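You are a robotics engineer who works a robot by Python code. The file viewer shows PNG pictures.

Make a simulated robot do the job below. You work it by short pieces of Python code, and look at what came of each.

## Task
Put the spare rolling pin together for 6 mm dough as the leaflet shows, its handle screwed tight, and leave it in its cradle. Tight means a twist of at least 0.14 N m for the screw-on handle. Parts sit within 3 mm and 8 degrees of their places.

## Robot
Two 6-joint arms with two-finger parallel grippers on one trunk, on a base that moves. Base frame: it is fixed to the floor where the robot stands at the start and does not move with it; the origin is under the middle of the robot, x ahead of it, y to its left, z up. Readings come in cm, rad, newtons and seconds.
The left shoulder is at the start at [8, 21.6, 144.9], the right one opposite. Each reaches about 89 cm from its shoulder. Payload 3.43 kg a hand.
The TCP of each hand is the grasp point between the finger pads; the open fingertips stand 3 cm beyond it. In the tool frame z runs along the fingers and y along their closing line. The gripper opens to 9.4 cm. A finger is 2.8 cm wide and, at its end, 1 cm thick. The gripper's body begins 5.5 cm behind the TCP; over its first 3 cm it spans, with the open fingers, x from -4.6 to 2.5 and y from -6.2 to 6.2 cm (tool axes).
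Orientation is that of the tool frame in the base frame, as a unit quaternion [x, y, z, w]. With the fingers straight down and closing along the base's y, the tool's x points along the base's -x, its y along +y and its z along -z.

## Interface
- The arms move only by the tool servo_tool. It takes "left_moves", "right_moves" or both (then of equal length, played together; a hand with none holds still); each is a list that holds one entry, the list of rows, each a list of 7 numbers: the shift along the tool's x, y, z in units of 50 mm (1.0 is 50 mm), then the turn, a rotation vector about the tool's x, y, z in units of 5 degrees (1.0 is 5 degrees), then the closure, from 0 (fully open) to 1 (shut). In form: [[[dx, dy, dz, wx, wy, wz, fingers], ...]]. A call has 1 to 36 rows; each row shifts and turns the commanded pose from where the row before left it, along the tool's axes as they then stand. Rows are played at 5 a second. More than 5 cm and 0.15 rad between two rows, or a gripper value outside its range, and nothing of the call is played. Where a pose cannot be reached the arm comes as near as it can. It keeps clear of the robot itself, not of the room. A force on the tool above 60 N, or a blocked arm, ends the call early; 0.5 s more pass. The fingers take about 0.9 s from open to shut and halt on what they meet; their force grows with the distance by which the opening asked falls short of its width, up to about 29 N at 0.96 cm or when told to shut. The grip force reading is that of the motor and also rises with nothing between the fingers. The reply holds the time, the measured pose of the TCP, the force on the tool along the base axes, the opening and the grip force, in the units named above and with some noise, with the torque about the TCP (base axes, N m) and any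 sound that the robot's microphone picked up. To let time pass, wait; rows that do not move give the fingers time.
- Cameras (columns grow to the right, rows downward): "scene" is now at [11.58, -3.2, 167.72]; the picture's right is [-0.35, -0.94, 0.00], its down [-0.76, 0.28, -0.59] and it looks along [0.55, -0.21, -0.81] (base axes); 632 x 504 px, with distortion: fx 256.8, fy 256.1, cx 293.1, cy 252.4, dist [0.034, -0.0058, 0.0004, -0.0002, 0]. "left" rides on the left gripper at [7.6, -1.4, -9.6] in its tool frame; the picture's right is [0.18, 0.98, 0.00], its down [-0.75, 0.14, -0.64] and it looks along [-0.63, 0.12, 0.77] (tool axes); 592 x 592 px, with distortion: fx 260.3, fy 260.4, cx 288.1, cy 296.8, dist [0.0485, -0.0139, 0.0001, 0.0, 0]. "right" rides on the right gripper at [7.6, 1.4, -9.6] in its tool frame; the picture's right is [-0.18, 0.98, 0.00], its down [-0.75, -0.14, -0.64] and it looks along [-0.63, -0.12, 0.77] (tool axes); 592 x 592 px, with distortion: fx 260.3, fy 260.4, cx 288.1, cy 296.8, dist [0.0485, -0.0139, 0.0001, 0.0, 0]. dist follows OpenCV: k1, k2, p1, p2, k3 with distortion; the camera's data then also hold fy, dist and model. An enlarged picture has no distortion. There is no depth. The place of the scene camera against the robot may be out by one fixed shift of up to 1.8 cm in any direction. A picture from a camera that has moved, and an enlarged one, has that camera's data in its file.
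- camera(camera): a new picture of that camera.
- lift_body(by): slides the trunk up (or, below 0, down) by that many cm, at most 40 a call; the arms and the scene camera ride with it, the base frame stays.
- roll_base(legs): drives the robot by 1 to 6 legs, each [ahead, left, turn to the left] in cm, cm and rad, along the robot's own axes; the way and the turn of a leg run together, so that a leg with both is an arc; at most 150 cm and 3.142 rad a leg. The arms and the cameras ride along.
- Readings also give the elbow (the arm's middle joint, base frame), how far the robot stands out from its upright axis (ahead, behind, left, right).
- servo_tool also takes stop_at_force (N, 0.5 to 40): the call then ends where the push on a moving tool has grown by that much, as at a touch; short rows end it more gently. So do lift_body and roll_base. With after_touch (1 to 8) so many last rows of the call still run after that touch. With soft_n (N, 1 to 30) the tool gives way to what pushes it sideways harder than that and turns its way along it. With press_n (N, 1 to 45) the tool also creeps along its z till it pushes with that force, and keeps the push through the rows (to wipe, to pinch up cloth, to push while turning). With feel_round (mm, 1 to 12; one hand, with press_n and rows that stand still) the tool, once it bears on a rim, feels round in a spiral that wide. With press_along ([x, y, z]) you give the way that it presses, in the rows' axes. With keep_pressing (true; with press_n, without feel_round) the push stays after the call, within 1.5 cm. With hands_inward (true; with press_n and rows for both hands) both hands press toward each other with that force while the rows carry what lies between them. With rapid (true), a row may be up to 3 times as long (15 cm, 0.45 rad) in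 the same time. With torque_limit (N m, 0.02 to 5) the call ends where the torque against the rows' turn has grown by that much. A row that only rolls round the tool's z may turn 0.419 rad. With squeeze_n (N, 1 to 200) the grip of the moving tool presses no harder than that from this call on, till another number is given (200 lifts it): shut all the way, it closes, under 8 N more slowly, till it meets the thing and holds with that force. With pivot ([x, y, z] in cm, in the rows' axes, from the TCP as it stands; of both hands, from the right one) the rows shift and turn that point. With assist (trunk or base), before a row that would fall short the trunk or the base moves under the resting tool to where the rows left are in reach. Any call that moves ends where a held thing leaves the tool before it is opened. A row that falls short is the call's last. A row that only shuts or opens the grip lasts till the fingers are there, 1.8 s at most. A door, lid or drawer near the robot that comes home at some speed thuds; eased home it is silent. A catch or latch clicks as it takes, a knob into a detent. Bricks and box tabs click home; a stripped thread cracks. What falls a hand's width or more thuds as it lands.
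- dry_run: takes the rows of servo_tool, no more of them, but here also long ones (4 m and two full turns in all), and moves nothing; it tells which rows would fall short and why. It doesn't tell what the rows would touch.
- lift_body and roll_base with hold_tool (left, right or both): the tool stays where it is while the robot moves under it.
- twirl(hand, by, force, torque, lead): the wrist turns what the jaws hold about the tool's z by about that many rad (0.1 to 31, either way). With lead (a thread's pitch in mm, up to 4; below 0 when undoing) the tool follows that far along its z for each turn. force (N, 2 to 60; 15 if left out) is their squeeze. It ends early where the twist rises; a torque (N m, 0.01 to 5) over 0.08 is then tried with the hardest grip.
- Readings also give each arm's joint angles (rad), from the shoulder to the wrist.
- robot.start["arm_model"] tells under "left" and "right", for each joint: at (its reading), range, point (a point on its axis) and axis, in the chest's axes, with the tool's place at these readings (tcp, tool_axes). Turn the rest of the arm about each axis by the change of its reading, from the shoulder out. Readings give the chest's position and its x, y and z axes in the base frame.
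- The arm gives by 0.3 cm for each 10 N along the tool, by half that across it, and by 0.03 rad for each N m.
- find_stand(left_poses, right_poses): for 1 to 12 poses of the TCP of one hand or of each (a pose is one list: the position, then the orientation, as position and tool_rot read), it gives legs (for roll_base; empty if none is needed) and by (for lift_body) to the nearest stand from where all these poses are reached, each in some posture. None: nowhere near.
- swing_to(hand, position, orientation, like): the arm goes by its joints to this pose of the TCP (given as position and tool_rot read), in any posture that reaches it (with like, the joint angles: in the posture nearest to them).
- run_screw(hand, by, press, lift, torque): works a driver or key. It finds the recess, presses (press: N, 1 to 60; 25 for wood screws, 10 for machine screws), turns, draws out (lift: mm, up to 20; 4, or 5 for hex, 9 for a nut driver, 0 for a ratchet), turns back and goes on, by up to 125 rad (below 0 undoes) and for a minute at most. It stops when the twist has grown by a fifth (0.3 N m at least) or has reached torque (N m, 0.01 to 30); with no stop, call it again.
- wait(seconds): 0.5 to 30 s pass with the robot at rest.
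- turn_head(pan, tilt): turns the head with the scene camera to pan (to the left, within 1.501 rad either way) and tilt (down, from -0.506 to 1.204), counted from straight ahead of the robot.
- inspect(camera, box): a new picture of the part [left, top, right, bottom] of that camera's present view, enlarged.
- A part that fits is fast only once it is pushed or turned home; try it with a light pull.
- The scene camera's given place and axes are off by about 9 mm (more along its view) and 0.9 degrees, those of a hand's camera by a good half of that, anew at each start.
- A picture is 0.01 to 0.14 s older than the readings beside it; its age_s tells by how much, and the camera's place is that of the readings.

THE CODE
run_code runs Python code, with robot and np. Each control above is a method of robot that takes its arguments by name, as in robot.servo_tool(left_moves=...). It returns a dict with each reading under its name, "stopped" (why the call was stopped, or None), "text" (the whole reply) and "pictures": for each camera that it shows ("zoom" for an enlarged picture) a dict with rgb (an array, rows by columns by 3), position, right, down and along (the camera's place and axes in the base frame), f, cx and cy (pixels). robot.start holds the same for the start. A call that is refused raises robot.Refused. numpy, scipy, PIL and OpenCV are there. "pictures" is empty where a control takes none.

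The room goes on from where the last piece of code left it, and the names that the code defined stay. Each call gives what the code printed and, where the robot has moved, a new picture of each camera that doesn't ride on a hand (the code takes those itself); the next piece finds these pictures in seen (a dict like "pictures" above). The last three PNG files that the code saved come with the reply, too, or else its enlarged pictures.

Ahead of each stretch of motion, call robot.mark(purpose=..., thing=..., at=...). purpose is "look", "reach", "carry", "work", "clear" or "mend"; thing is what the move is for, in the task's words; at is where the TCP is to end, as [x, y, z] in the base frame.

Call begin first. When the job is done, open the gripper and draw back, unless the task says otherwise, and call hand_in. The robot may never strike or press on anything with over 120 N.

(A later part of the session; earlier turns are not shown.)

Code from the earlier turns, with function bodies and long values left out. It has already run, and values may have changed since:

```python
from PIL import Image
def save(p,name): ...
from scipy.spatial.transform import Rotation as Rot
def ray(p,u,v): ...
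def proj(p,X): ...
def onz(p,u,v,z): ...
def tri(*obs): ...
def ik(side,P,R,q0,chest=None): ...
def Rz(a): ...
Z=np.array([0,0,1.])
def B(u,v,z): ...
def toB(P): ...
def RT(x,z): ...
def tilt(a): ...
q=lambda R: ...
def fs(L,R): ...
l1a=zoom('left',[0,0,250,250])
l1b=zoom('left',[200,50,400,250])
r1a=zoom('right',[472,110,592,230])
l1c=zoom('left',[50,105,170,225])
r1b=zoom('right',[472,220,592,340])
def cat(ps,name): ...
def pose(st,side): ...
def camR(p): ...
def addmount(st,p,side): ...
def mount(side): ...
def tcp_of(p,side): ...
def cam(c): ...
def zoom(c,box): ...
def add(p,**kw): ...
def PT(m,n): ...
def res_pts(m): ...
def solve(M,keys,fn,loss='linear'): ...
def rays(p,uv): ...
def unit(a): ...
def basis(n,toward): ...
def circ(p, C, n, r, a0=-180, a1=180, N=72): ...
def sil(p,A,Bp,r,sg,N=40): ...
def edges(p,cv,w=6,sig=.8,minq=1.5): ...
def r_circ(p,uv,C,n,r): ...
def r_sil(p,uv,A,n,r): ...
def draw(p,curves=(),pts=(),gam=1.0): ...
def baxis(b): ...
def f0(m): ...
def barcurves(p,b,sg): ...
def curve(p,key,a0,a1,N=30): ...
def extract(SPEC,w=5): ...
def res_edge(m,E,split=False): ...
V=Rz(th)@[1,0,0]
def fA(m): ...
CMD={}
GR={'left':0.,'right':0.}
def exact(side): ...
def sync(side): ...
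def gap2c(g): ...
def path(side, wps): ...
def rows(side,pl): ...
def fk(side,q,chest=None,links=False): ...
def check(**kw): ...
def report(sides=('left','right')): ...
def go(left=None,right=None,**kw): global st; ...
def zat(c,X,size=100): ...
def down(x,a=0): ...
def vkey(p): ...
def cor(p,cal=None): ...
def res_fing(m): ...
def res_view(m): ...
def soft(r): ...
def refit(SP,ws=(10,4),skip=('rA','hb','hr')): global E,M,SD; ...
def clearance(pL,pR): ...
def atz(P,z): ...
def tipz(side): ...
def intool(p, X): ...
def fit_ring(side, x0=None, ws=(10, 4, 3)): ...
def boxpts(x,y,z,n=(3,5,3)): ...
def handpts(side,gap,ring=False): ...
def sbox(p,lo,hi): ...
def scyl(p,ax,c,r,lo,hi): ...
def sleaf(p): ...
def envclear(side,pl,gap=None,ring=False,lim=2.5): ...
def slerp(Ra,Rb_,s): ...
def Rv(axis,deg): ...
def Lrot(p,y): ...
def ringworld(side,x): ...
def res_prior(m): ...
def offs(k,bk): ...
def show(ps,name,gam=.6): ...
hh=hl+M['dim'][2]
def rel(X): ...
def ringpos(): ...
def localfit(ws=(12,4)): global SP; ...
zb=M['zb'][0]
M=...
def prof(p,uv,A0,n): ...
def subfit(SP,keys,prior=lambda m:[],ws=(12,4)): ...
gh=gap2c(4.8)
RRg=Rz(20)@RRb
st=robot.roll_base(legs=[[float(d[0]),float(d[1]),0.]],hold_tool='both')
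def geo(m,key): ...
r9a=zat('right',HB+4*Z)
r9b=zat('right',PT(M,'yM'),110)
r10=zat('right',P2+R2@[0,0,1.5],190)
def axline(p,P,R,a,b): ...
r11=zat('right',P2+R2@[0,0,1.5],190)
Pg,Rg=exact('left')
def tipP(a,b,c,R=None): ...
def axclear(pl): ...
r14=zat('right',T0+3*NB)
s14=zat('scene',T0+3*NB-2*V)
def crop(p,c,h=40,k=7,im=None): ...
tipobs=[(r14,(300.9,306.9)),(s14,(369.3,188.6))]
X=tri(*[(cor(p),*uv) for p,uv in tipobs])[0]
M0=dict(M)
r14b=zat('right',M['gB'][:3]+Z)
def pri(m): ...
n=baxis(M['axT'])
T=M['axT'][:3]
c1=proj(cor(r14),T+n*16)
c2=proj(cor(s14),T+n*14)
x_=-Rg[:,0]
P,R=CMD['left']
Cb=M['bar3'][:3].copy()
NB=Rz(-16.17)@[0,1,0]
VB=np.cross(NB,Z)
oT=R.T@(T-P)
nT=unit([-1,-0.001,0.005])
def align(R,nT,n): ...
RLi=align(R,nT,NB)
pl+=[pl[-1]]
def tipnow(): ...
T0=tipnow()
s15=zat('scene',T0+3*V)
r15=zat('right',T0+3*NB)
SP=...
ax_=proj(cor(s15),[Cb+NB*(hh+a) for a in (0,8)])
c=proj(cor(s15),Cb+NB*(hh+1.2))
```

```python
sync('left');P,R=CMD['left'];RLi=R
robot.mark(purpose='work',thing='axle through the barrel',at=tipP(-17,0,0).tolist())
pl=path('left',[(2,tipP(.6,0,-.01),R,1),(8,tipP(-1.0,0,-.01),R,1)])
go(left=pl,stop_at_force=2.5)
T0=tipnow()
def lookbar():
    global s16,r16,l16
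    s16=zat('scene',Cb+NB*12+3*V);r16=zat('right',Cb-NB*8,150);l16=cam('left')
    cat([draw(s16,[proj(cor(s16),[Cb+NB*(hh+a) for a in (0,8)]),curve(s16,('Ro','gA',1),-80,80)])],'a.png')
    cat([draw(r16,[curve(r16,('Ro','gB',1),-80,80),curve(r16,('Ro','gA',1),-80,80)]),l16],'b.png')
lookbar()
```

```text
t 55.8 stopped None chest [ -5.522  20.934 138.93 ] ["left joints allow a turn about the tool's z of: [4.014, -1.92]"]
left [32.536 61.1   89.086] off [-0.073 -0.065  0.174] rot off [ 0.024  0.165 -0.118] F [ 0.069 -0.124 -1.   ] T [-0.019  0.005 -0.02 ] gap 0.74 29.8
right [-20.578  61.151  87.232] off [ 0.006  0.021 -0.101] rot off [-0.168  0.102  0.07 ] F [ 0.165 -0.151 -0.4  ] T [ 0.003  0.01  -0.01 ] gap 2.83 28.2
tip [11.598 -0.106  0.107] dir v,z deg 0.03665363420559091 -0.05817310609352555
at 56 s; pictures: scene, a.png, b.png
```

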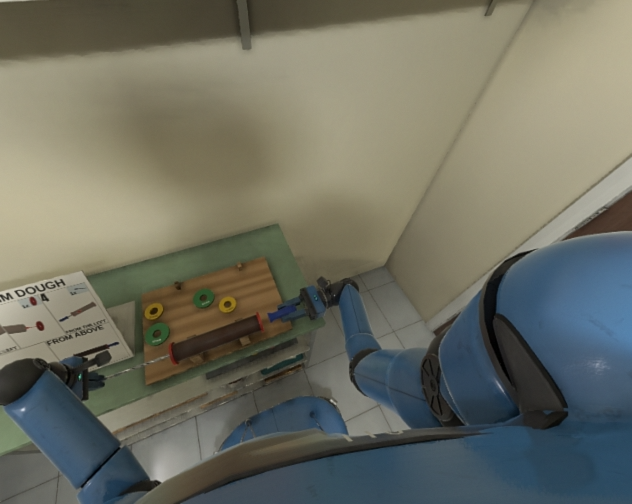

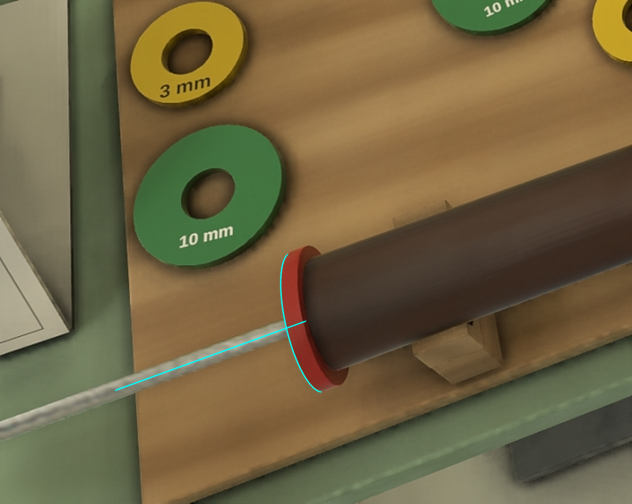

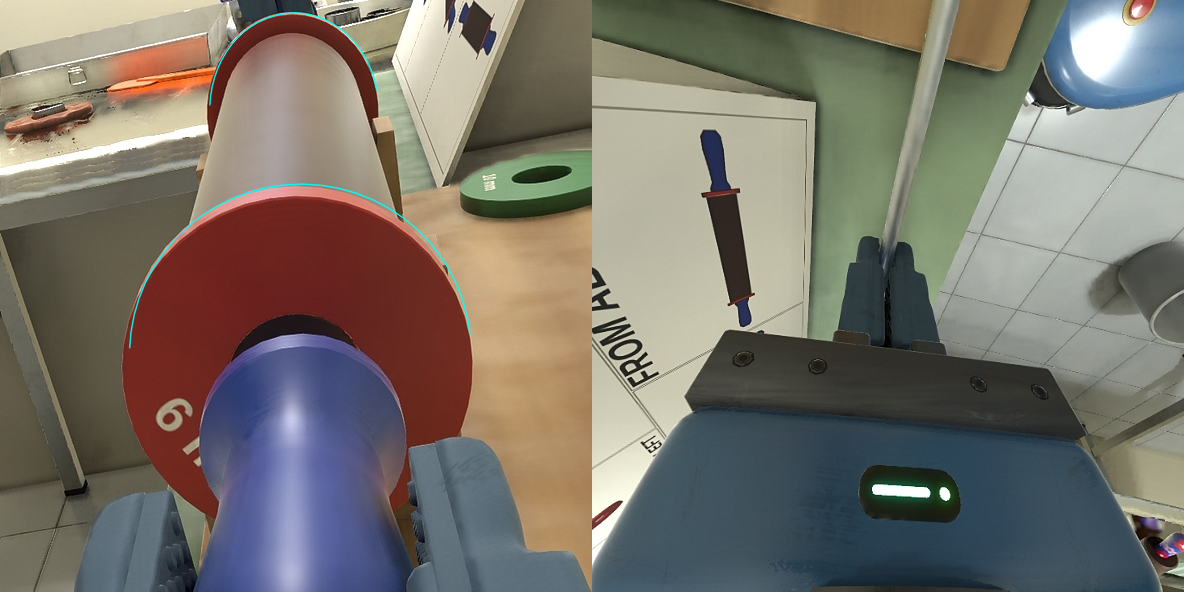

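```python
sync('left');R=CMD['left'][1];RLi=R
P0=CMD['left'][0];P1=tipP(-13.5,0,0)
pl=[(P0+(P1-P0)*s_,R,1.) for s_ in np.arange(1,27)/26]
check(left=pl);go(left=pl,stop_at_force=4);T0=tipnow();lookbar()
```

```text
left qmin [ 0.151 -0.153  0.     1.949  0.017 -1.775  1.08 ] qmax [ 0.516 -0.048  0.     2.051  0.067 -1.758  1.431] err 0.00 step 0.48 cm 0.000 rad
every row is in reach
t 61.4 stopped None chest [ -5.547  20.92  138.93 ] ["left joints allow a turn about the tool's z of: [4.363, -1.571]"]
left [20.073 61.179 88.944] off [-0.031  0.043 -0.035] rot off [-0.026  0.058  0.034] F [-0.563 -0.152 -1.5  ] T [ 0.004 -0.022 -0.01 ] gap 0.74 29.2
right [-20.586  61.155  87.233] off [-0.002  0.024 -0.1  ] rot off [-0.171  0.112  0.067] F [-0.536 -0.056 -0.7  ] T [-0.01   0.003  0.03 ] gap 2.83 29.2
tip [-0.862  0.056 -0.055] dir v,z deg 0.0024827503331646484 -0.00040383891424464094
at 61 s; pictures: scene, a.png, b.png
```

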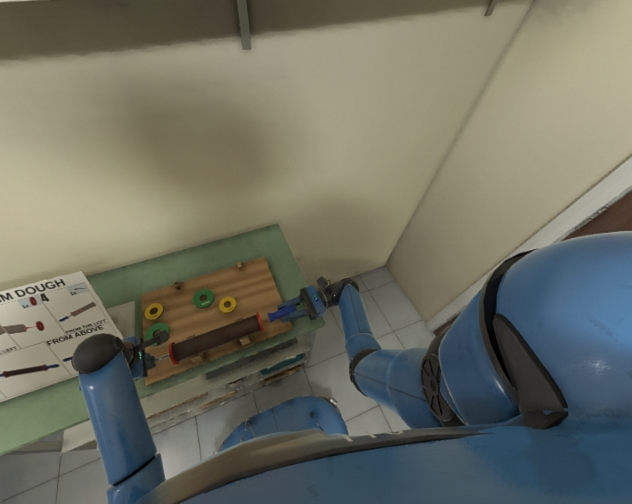

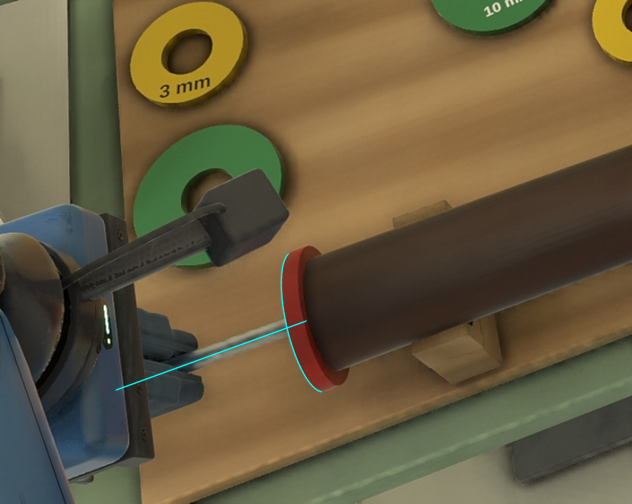

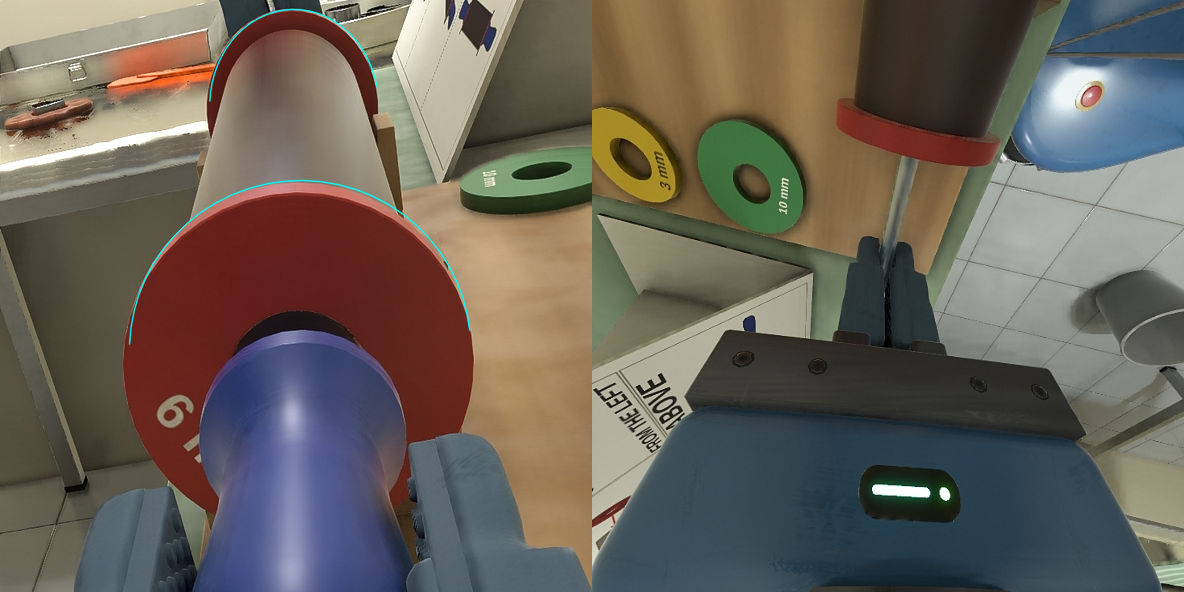

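```python
P0=CMD['left'][0];P1=tipP(-17,0,-.02)
go(left=[(P0+(P1-P0)*s_,RLi,1.) for s_ in np.arange(1,8)/7],stop_at_force=4);T0=tipnow()
if not st['stopped']:
    P2=P1+NB*13.15-.12*Z
    robot.mark(purpose='reach',thing="axle's fixed handle",at=P2.tolist())
    GR['left']=gh
    pl=[(P1,RLi,gh)]+path('left',[(9,P2,RLi,gh)]);envclear('left',pl);check(left=pl);go(left=pl)
    P,R=exact('left');l17=cam('left');s17=zat('scene',Cb+NB*12+3*V,130)
    cat([draw(l17,[axline(l17,P,R,(9,0,1.5),(-3,0,1.5)),axline(l17,P,R,(0,-2,1.5),(0,2,1.5)),circ(cor(l17),P+R@[6.15,0,1.5],R[:,0],1.6)],gam=.7)],'a.png');cat([draw(s17,[curve(s17,('Ro','gA',1),-80,80)])],'b.png')
```

```text
t 63.3 stopped None chest [ -5.535  20.927 138.93 ] ["left joints allow a turn about the tool's z of: [4.538, -1.396]"]
left [16.753 61.2   89.097] off [0.149 0.083 0.137] rot off [0.093 0.077 0.1  ] F [-0.26 -0.55 -2.5 ] T [0.001 0.041 0.   ] gap 0.74 29.7
right [-20.577  61.152  87.233] off [ 0.007  0.021 -0.1  ] rot off [-0.171  0.108  0.067] F [-0.303  0.398  0.3  ] T [0.032 0.001 0.03 ] gap 2.83 29.3
tip [-4.181  0.114  0.091] dir v,z deg -0.06347881413336953 0.018201006032749486
left {('fing', 'barrel'): (1.8, 1), ('fing', 'hub'): (1.6, 1), ('fing', 'rA'): (1.4, 1)}
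left qmin [ 0.032 -0.161  0.     1.97  -0.    -1.765  1.141] qmax [ 0.452 -0.075  0.     2.058  0.058 -1.755  1.546] err 0.00 step 2.02 cm 0.000 rad
every row is in reach
t 66.3 stopped None chest [ -5.537  20.918 138.93 ] ["left joints allow a turn about the tool's z of: [4.014, -1.745]"]
left [29.804 61.172 88.877] off [ 0.05  -0.018  0.038] rot off [ 0.056 -0.066  0.035] F [ 0.082  0.289 -0.3  ] T [-0.033  0.03   0.02 ] gap 4.85 0.1
right [-20.58   61.142  87.233] off [ 0.004  0.012 -0.1  ] rot off [-0.171  0.108  0.067] F [-0.33   0.302 -0.9  ] T [-0.019  0.005 -0.01 ] gap 2.83 29.1
at 66 s; pictures: scene, a.png, b.png
```

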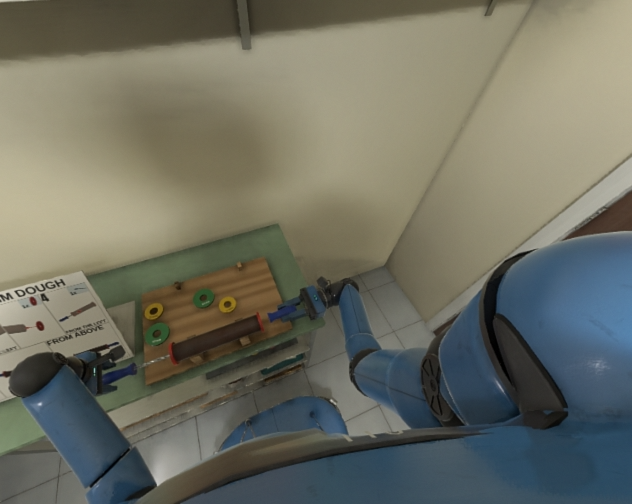

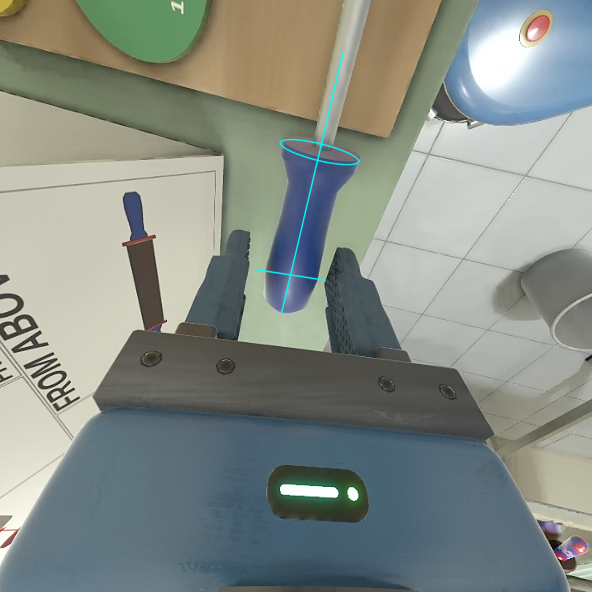

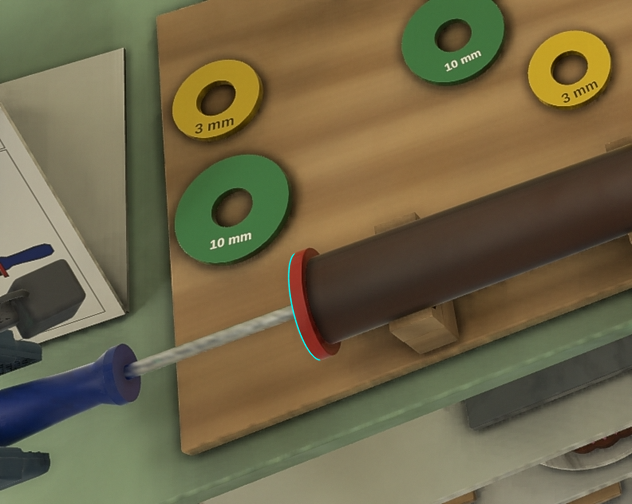

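```python
P3=P2-NB*8.7+.12*Z
robot.mark(purpose='work',thing='axle through the barrel',at=(P2-NB*9.9+.12*Z).tolist())
go(left=[(P2,RLi,1.)])
go(left=[(P2+(P3-P2)*s_,RLi,1.) for s_ in np.arange(1,19)/18],stop_at_force=4)
def lookbar():
    global s16,r16,l16,s16b
    s16=zat('scene',Cb+NB*12+3*V);s16b=zat('scene',Cb-NB*12+3*V);r16=zat('right',Cb-NB*8,150);l16=zat('left',Cb+NB*13.5,220)
    cat([draw(s16,[curve(s16,('Ro','gA',1),-80,80)]),draw(s16b,[curve(s16b,('Ro','gB',-1),-80,80)])],'a.png')
    cat([draw(r16,[curve(r16,('Ro','gB',1),-80,80),curve(r16,('Ro','gA',1),-80,80)]),draw(l16,gam=.7)],'b.png')
lookbar()
```

```text
t 67.3 stopped None chest [ -5.54   20.908 138.93 ] ["left joints allow a turn about the tool's z of: [4.014, -1.745]"]
left [29.797 61.197 88.83 ] off [ 0.043  0.006 -0.009] rot off [ 0.083 -0.047  0.074] F [0.932 1.087 0.6  ] T [ 0.017 -0.015  0.02 ] gap 2.87 28.9
right [-20.579  61.143  87.233] off [ 0.005  0.013 -0.1  ] rot off [-0.178  0.113  0.068] F [-0.303  0.398  0.8  ] T [-0.003 -0.01   0.03 ] gap 2.83 29.4
t 71.3 stopped None chest [ -5.55   20.911 138.93 ] ["left joints allow a turn about the tool's z of: [4.363, -1.571]"]
left [21.261 61.141 89.057] off [ 0.207 -0.001  0.098] rot off [0.015 0.302 0.087] F [0.273 0.962 1.2  ] T [-0.018  0.119  0.18 ] gap 2.87 29.2
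right [-20.579  61.143  87.243] off [ 0.004  0.013 -0.09 ] rot off [-0.178  0.111  0.068] F [-0.125  0.659 -0.1  ] T [-0.004 -0.051  0.01 ] gap 2.83 28.5
at 71 s; pictures: scene, a.png, b.png
```

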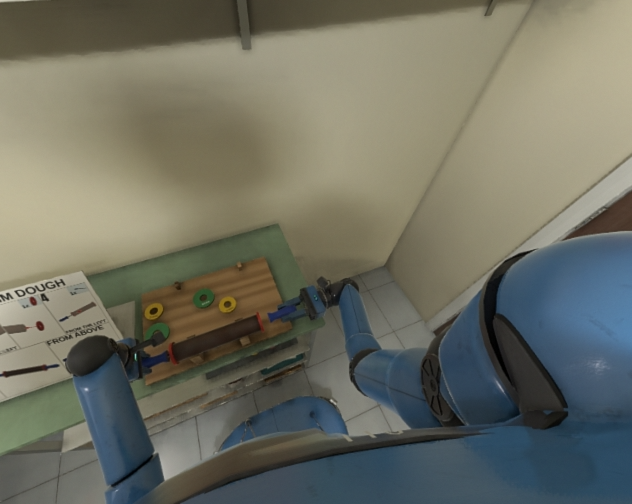

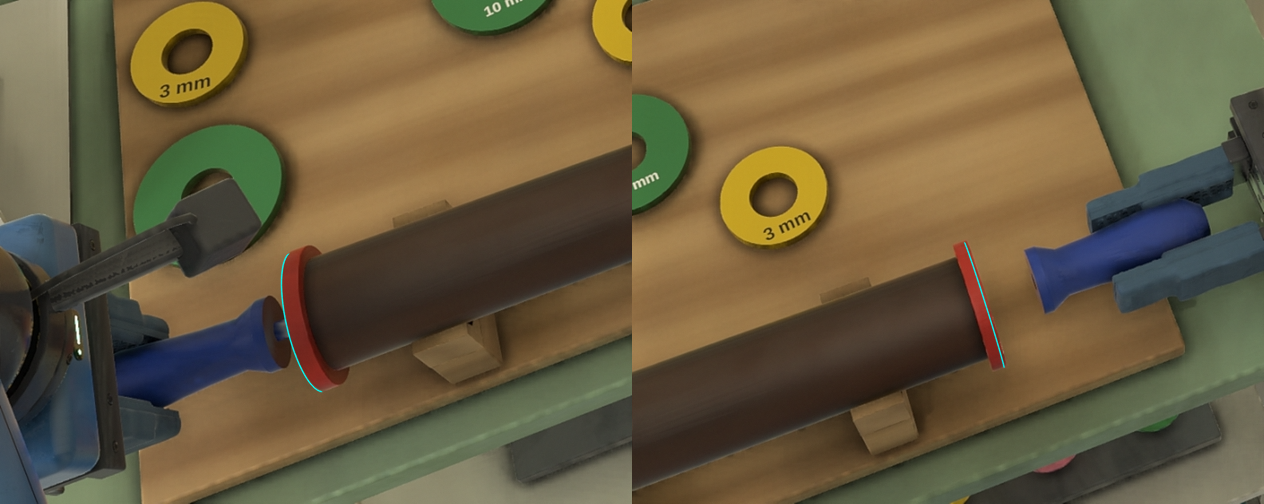

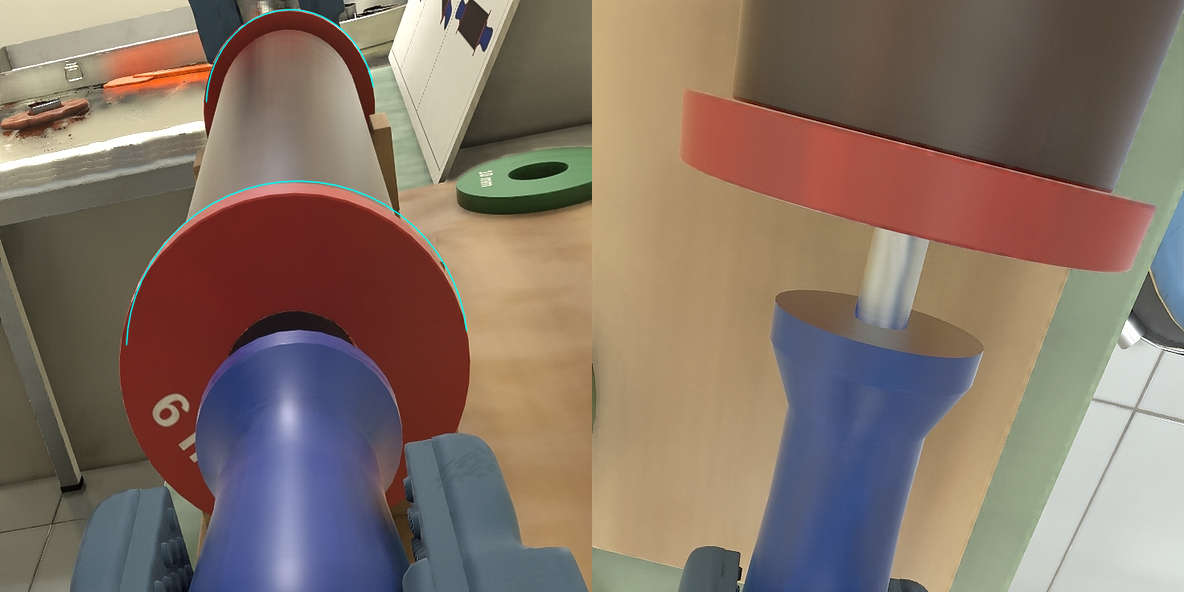

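```python
P4=P3-NB*1.42
go(left=path('left',[(6,P4,RLi,1)]),stop_at_force=4)
lookbar()
r18=zat('right',Cb-NB*14.5)
c=proj(cor(s16b),Cb-NB*14.3);cat([crop(s16b,c,56,5),np.array(Image.fromarray(draw(r18,gam=.6)).resize((560,560)))],'c.png')
```

```text
t 72.9 stopped None chest [ -5.489  20.831 138.89 ] ["left joints allow a turn about the tool's z of: [4.363, -1.571]"]
left [19.887 61.137 88.934] off [ 0.253  0.003 -0.026] rot off [0.029 0.129 0.004] F [2.169 1.048 0.1  ] T [0.026 0.055 0.07 ] gap 2.89 29.0
right [-20.541  61.141  87.239] off [ 0.042  0.01  -0.094] rot off [-0.177  0.088  0.074] F [ 0.207 -0.371 -0.6  ] T [ 0.    0.   -0.03] gap 2.83 29.4
crop origin 326 236 scale 5
at 73 s; pictures: scene, a.png, b.png, c.png
```

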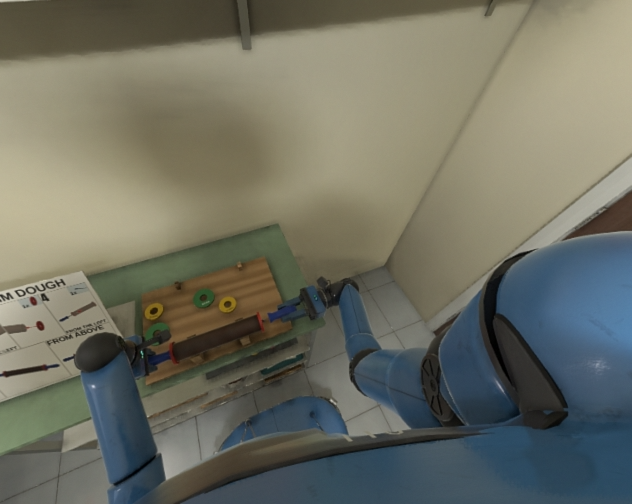

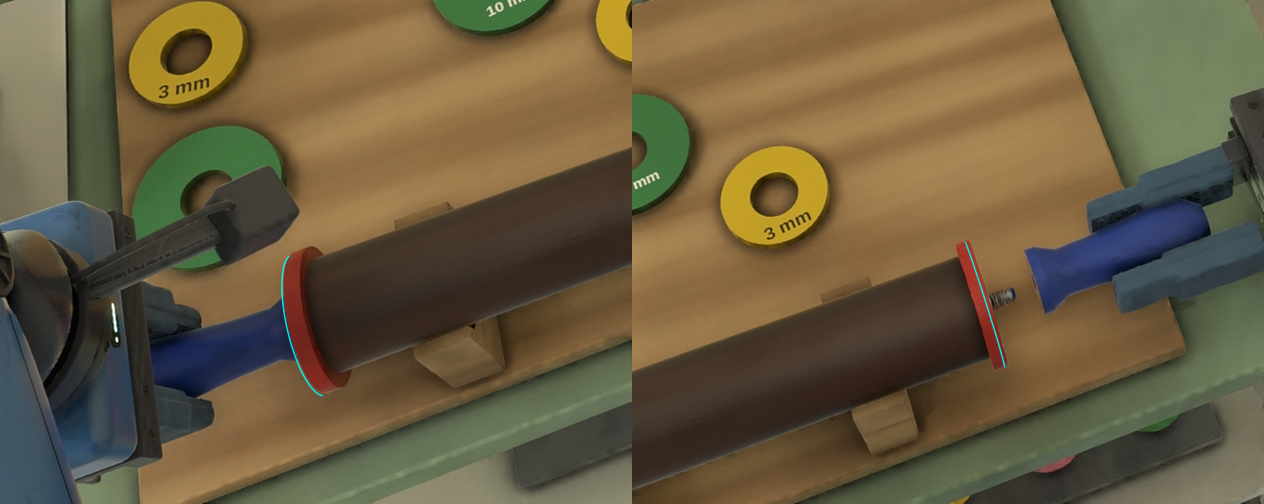

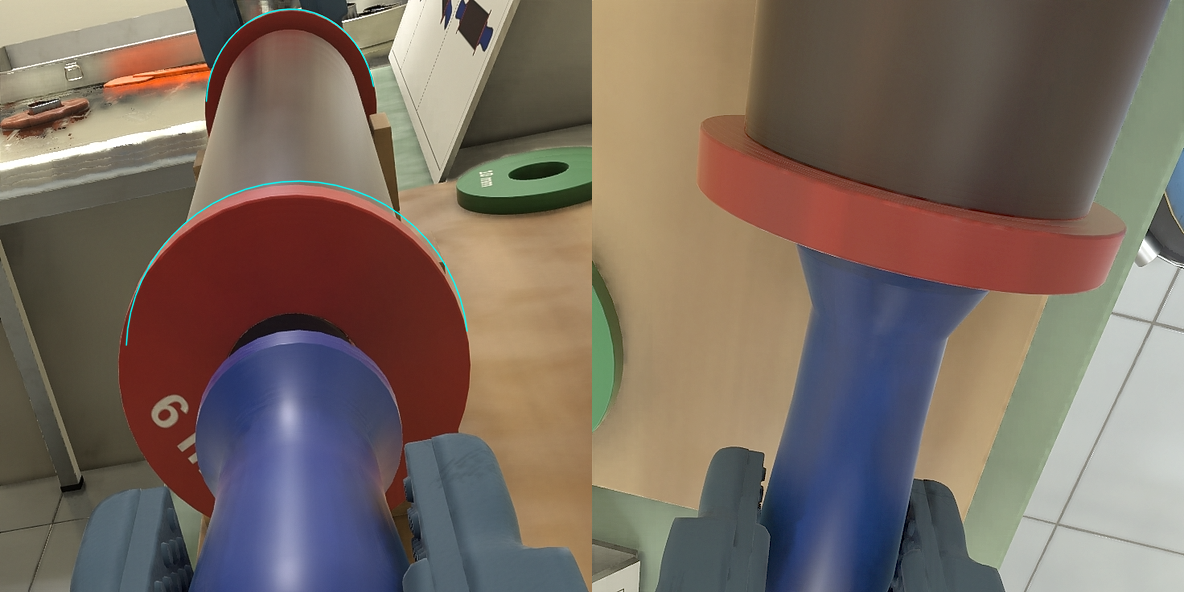

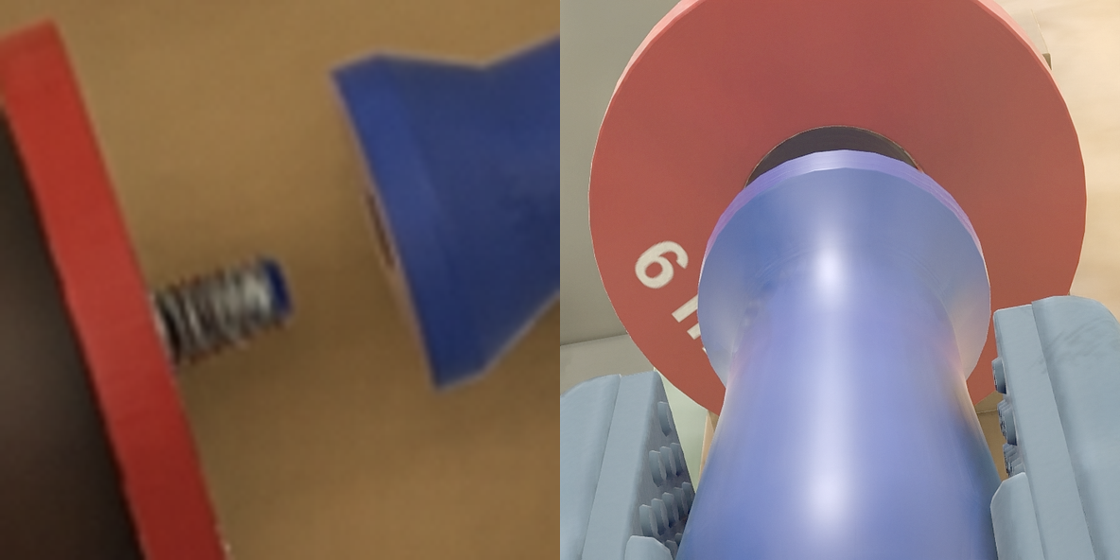

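```python
_geo2=geo
def geo(m,key):
    if key[0]=='H': b=m['hn'];n=baxis(b);return b[:3]-n*key[1],n,key[2]
    if key[0]=='Ht': b=m['hn'];n=baxis(b);return b[:3]-n*m['hd'][0],n,m['hd'][1]
    return _geo2(m,key)
P,R=exact('right');M['hn']=np.r_[P+R@[0,0,6.45],-16.15,0];M['hd']=np.array([8.7,.75])
r18b=zat('right',P+R@[0,0,-2.2]);r18c=zat('right',M['gA'][:3]+Z)
M['bar3'][:3]-=NB*.2;M['gA']=M['bar3']+np.r_[NB*12.43-.06*Z,0,0];M['gB']=M['bar3']+np.r_[-NB*12.44-.055*Z,0,0];M0=dict(M)
SP=[(r18,('H',0,1.6),-50,50),(r18,('H',.42,1.6),70,110),(r18,('H',.42,1.6),-110,-70),(r18b,('Ht',),-180,180),(r18,('Ro','gB',-1),80,110),(r18,('Ro','gB',-1),-110,-80),(r16,('Ro','gB',1),-50,50),(r18c,('Ro','gA',1),-60,60),(r18c,('face','bar3',1),-70,70),
(s16b,('ro','yM'),100,260),(s16b,('sil','bar3',1),-11.5,-9),(s16b,('sil','bar3',-1),-11.5,-9),(s16b,('sil','bar3',1),-4,2),(s16b,('Ro','gB',1),-60,60),(s16b,('H',0,1.6),-70,70)]
hob=[(s16b,(402.2,281.8))]
subfit(SP,['gA','gB','bar3','hn','hd'],lambda m:np.r_[pri(m),(m['hd']-[8.75,.75])/[.1,.05],np.concatenate([(proj(cor(p,m),m['hn'][:3])-uv)/.2 for p,uv in hob])],ws=(14,5,3))
print(toB(M['bar3'][:3]),M['bar3'][3:],offs('gB','bar3'));print('handle',offs('hn','bar3'),M['hd'])
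Cb=M['bar3'][:3].copy()
for dz in (-.08,0,.08): print(rel(onz(cor(s16b),382.0,292.6,Cb[2]+dz)))
print('hole in tool',intool(r18,M['hn'][:3])[0],'top',intool(r18,M['hn'][:3]-baxis(M['hn'])*M['hd'][0])[0])
show([r18,r18b],'a.png');show([s16b],'b.png')
rr=zat('right',P+R@[0,0,1.5],190);cat([draw(r11,gam=.7),draw(rr,gam=.7)],'c.png');print(r11['cx'],r11['cy'],rr['cx'],rr['cy'])
```

```text
res 0.61 [('s', array([ 0.006,  0.021, -0.026])), ('r', array([ 0.124,  0.001, -0.173]))]
[ 0.966 61.31  87.258] [-16.288   0.136] (array([-12.448,  -0.001,  -0.072]), array([-0.146,  0.009]))
handle (array([-15.136,   0.075,   0.069]), array([ 0.175, -0.362])) [8.666 0.818]
[-14.077  -0.07   -0.08 ]
[-14.074  -0.1    -0.   ]
[-14.071  -0.131   0.08 ]
hole in tool [ 0.002 -0.025  6.528] top [ 0.024 -0.039 -2.138]
286.9 369.3 296.3 369.3
at 73 s; pictures: a.png, b.png, c.png
```

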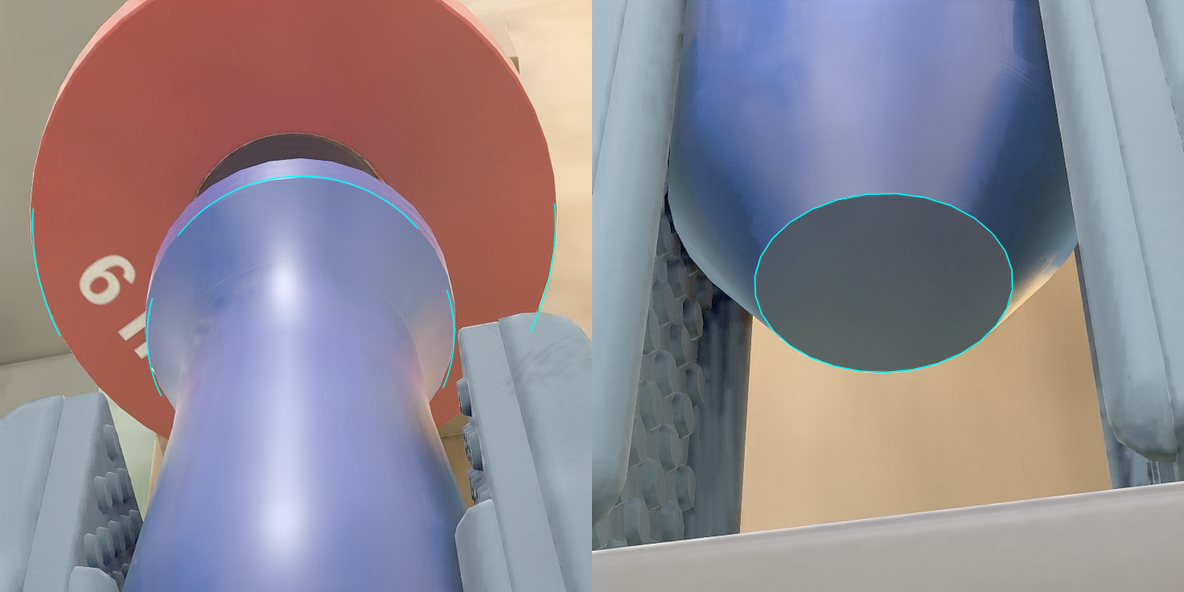

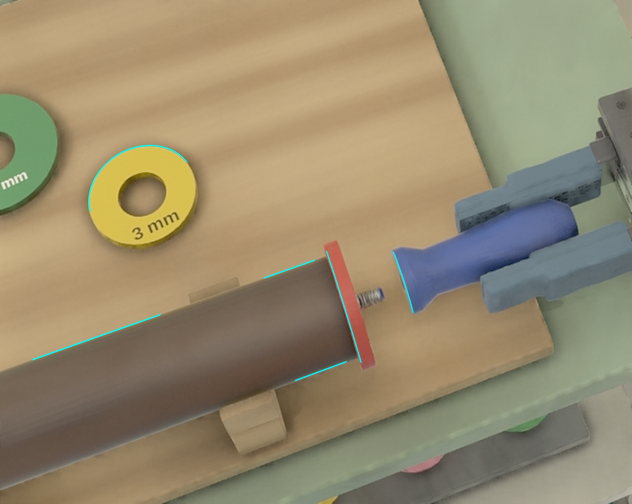

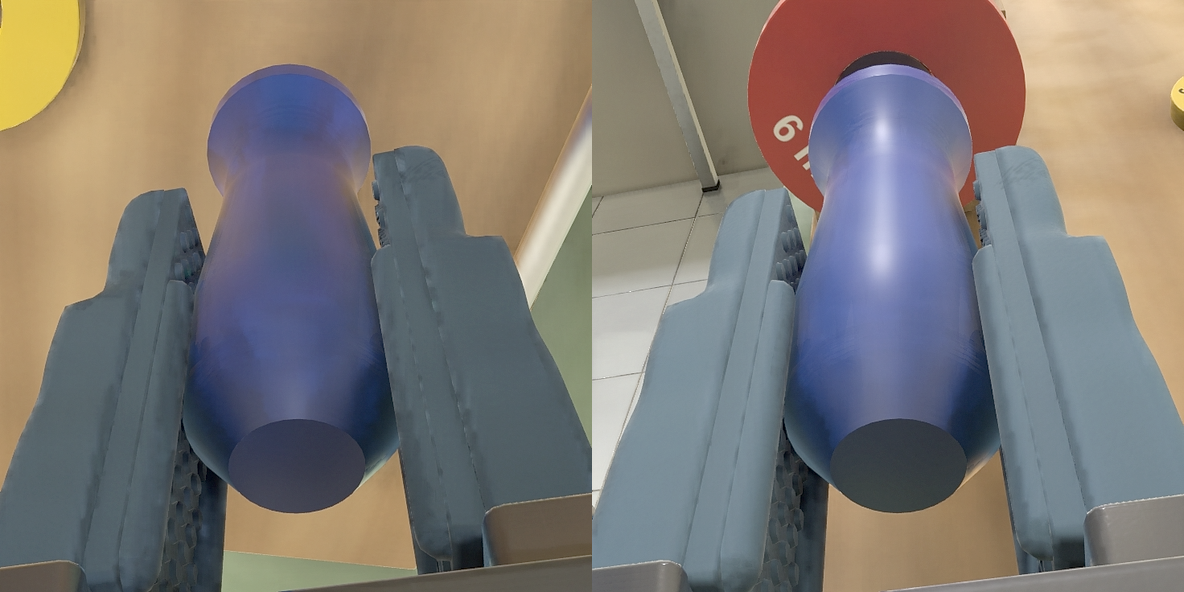

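```python
def geo(m,key):
    if key[0]=='H': b=m['hn'];n=baxis(b);return b[:3]-n*key[1]*m['hf'][1],n,m['hf'][0]
    if key[0]=='Ht': b=m['hn'];n=baxis(b);return b[:3]-n*m['hd'][0],n,m['hd'][1]
    if key[0]=='hbase': return np.r_[m['hb'],m['zb'][0]+key[1]*m['hf'][1]],Z,m['hf'][0]
    return _geo2(m,key)
M['hf']=np.array([1.6,.42]);M['hn'][2]+=.2;M['hb']=M['hb']+(.2*RRg[:,0])[:2]
SP=[(r18,('H',0),-50,50),(r18,('H',1),-45,45),(r18,('H',1),70,110),(r18,('H',1),-110,-70),(r18b,('Ht',),-180,180),(r18,('Ro','gB',-1),45,100),(r18,('Ro','gB',-1),-110,-45),(r18,('Ri','gB',-1),-45,45),(r16,('Ro','gB',1),-50,50),(r18c,('Ro','gA',1),-60,60),(r18c,('face','bar3',1),-70,70),
(s16b,('ro','yM'),100,260),(s16b,('sil','bar3',1),-11.5,-9),(s16b,('sil','bar3',-1),-11.5,-9),(s16b,('sil','bar3',1),-4,2),(s16b,('Ro','gB',-1),-60,60),(s16b,('H',0),-70,70),
(r9a,('hbase',0),-50,50),(r9a,('hbase',1),-50,50),(r9a,('htop',),-180,180),(l1c,('hbase',0),-60,60),(l1c,('htop',),-180,180),(r1b,('hbase',0),-50,20),(r10,('hbase',0),-50,50),(r10,('hbase',1),70,100),(r10,('hbase',1),-100,-70),(r10,('htop',),-180,180)]
for p,n in ((r9b,'yM'),(l1a,'yM'),(l1a,'gM'),(l1b,'yL'),(r1a,'rR')): SP+=[(p,('ri',n),-70,70),(p,('ro',n),100,260)]
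M0['gB']=M0['bar3']+np.r_[-NB*12.44-.055*Z,0,0]
man=[(r18,('H',0),np.array([(300,159.),(240,170),(360,170)])),(r10,('hbase',0),np.array([(289,64.5)])),(r9a,('hbase',0),np.array([(287,46.5)])),(r10,('htop',),np.array([(296,418.5),(296,512),(228,465),(365,465)]))]
for p,*_ in man: M.setdefault(vkey(p),np.zeros(6))
pr=lambda m:np.r_[pri(m),(m['hd']-[8.7,.8])/[.2,.1],np.concatenate([(proj(cor(p,m),m['hn'][:3])-uv)/.3 for p,uv in hob])]
subfit(SP,['gA','gB','bar3','hn','hd','hf','hb'],lambda m:np.r_[pr(m),res_edge(m,man)*3],ws=(6,))
sd,E2=subfit(SP,['gA','gB','bar3','hn','hd','hf','hb'],pr,ws=(4,3))
print(toB(M['bar3'][:3]),M['bar3'][3:],offs('gB','bar3'));print('handle',offs('hn','bar3'),M['hd'],M['hf'],toB(np.r_[M['hb'],0]))
Cb=M['bar3'][:3].copy()
def rel2(X): b=M['bar3'];n=baxis(b);v=unit(np.cross(n,Z));d=X-b[:3];return np.array([d@n,d@v,d@np.cross(v,n)])
for dz in (-.08,0,.08): print(rel2(onz(cor(s16b),382.0,292.6,Cb[2]+dz)))
print('hole in tool',intool(r18,M['hn'][:3])[0],'top',intool(r18,M['hn'][:3]-baxis(M['hn'])*M['hd'][0])[0],'standing',intool(r10,np.r_[M['hb'],zb])[0])
print([(k,round(float(np.median(r)),1)) for (p,k,uv),r in zip(E2,res_edge(M,E2,True)) if len(r)])
show([r18,r10],'a.png');show([s16b],'b.png');show([r9a,l1c],'c.png')
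```

```text
res 0.35 [('s', array([ 0.005,  0.009, -0.017])), ('r', array([ 0.054,  0.141, -0.038])), ('r', array([ 0.063, -0.003, -0.084])), ('l', array([-0.056, -0.032, -0.013])), ('r', array([ 0.042,  0.144, -0.073])), ('r', array([-0.015,  0.042,  0.002]))]
res 0.25 [('s', array([ 0.002,  0.009, -0.016])), ('r', array([ 0.065,  0.173, -0.062])), ('r', array([ 0.062,  0.026, -0.093])), ('l', array([-0.045, -0.031,  0.005])), ('r', array([ 0.052,  0.144, -0.059])), ('r', array([-0.028,  0.042, -0.003]))]
[ 0.963 61.281 87.331] [-16.199   0.094] (array([-12.439,  -0.035,  -0.043]), array([-0.071,  0.235]))
handle (array([-15.137,   0.047,   0.166]), array([ 0.021, -0.22 ])) [8.774 0.799] [1.593 0.507] [-4.316 80.039  0.   ]
[-14.089  -0.033  -0.057]
[-14.085  -0.064   0.023]
[-14.082  -0.095   0.103]
hole in tool [0.202 0.007 6.459] top [ 0.231 -0.012 -2.315] standing [0.2   0.003 6.482]
[(('H', 0), -0.0), (('H', 1), -0.2), (('H', 1), 0.1), (('H', 1), 0.2), (('Ht',), -0.1), (('Ro', 'gB', -1), -0.3), (('Ro', 'gB', -1), -0.5), (('Ri', 'gB', -1), -0.2), (('Ro', 'gB', 1), 0.4), (('Ro', 'gA', 1), 0.1), (('face', 'bar3', 1), 0.2), (('ro', 'yM'), -0.2), (('sil', 'bar3', 1), -0.3), (('sil', 'bar3', -1), -0.7), (('sil', 'bar3', 1), -0.0), (('Ro', 'gB', -1), 0.2), (('H', 0), -0.2), (('hbase', 0), -0.2), (('hbase', 1), -0.0), (('htop',), -0.0), (('hbase', 0), 0.2), (('htop',), 0.2), (('hbase', 0), 0.7), (('hbase', 0), 0.2), (('hbase', 1), -0.5), (('hbase', 1), -0.3), (('htop',), -0.2), (('ri', 'yM'), -0.0), (('ro', 'yM'), -0.2), (('ri', 'yM'), -0.0), (('ro', 'yM'), 0.0), (('ri', 'gM'), 0.1), (('ro', 'gM'), 0.0), (('ri', 'yL'), 0.0), (('ro', 'yL'), -0.0), (('ri', 'rR'), -0.0), (('ro', 'rR'), 0.5)]
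at 73 s; pictures: a.png, b.png, c.png
```

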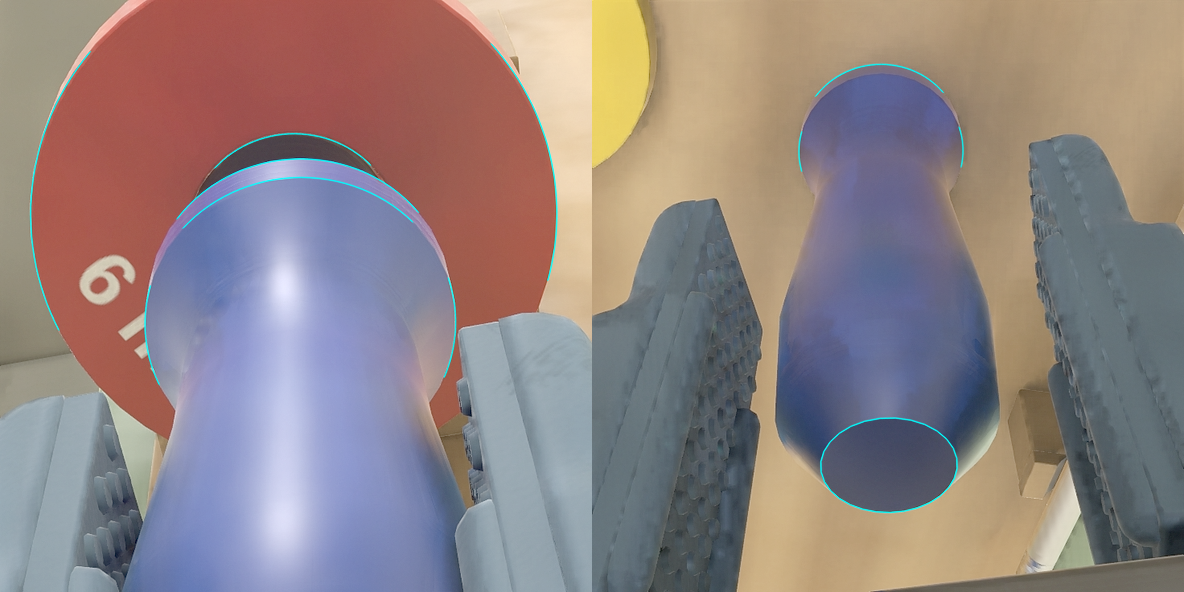

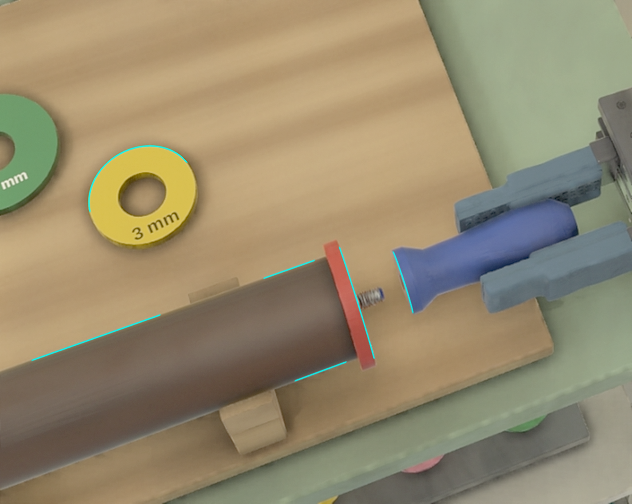

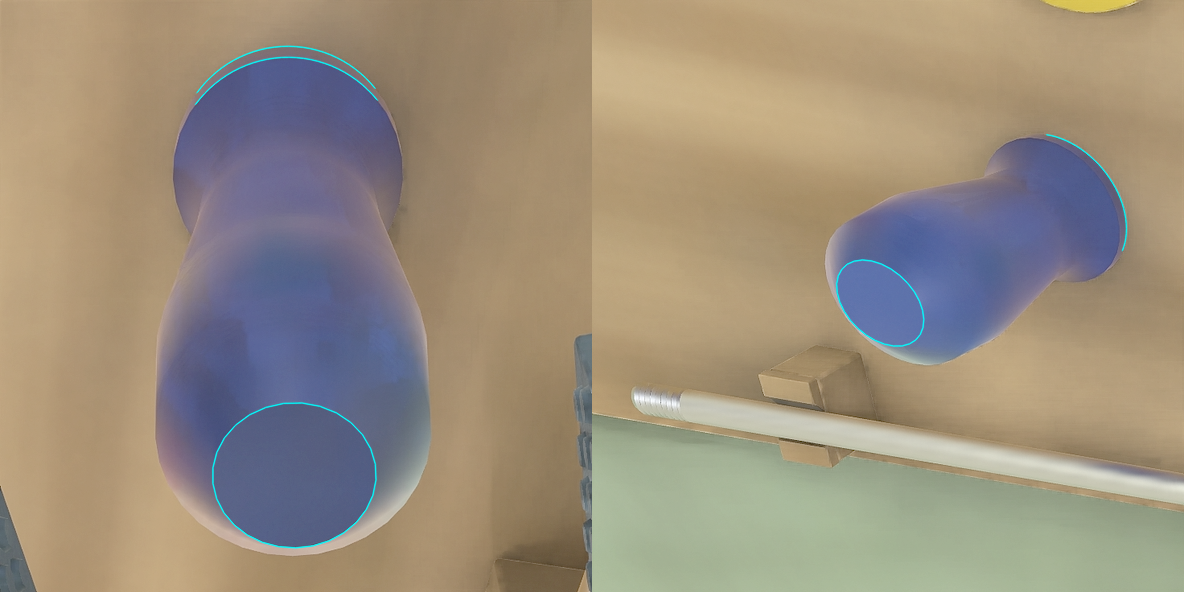

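```python
sync('right');P,R=CMD['right'];oH=np.array([.2,0,6.46])
H0=P+R@oH;HT=H0-.12*VB-.14*Z+1.05*NB
nH=unit([-.003,.001,1]);RR0=align(R,nH,NB)
def hpose(a,deg,o=None):
    Rr=Rv(NB,deg)@RR0;return HT+NB*a-Rr@(oH if o is None else o),Rr
for a,end in ((-.4,-110),(0,110),(1.2,-110),(1.2,110)):
    pl=[(*hpose(a,d),1.) for d in np.linspace(0,end,12)[1:]];check(right=pl);envclear('right',pl,2.9)
p=zat('scene',P-8*NB,110);p2=zat('right',exact('left')[0]+8*Z);cat([draw(p,pts=[proj(cor(p),P+boxpts((-4.6,2.5),(-5,5),(-8.5,-5.5),(2,2,2))@R.T)])],'a.png');save(p2,'b.png')
```

```text
right qmin [ 0.374  0.103  0.     1.048  1.412 -1.921 -0.783] qmax [ 0.376  0.108  0.     1.065  1.413 -1.921  0.949] err 0.00 step 0.67 cm 0.175 rad
every row is in reach
right {('body', 'table'): (-0.0, 5), ('fing', 'board'): (2.3, 6)}
right qmin [ 0.367  0.085  0.     1.028  1.418 -1.921  1.302] qmax [ 0.369  0.108  0.     1.085  1.421 -1.912  3.002] err 0.82 step 1.07 cm 0.175 rad
right hand would fall short: row 11 (row 11: joint 6 at its end (1 is at the shoulder); short by 0.1 cm and 0.052 rad; another posture of the arm reaches the last pose; with assist the robot looks for a place from which the rows are in reach)
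right {('body', 'table'): (-0.0, 5), ('fing', 'board'): (2.3, 6), ('cam', 'table'): (0.6, 11)}
right qmin [ 0.331  0.085  0.     1.071  1.433 -1.883 -0.772] qmax [ 0.333  0.09   0.     1.088  1.433 -1.882  0.96 ] err 0.00 step 2.26 cm 0.175 rad
every row is in reach
right {('body', 'table'): (-0.0, 5), ('fing', 'board'): (2.3, 6)}
right qmin [ 0.334  0.072  0.     1.038  1.433 -1.893  1.31 ] qmax [ 0.337  0.097  0.     1.101  1.437 -1.883  3.002] err 0.93 step 2.26 cm 0.175 rad
right hand would fall short: row 11 (row 11: joint 6 at its end (1 is at the shoulder); short by 0.1 cm and 0.07 rad; another posture of the arm reaches the last pose; with assist the robot looks for a place from which the rows are in reach)
right {('body', 'table'): (-0.0, 5), ('fing', 'board'): (2.3, 6), ('cam', 'table'): (0.4, 11)}
at 73 s; pictures: scene, a.png, b.png
```

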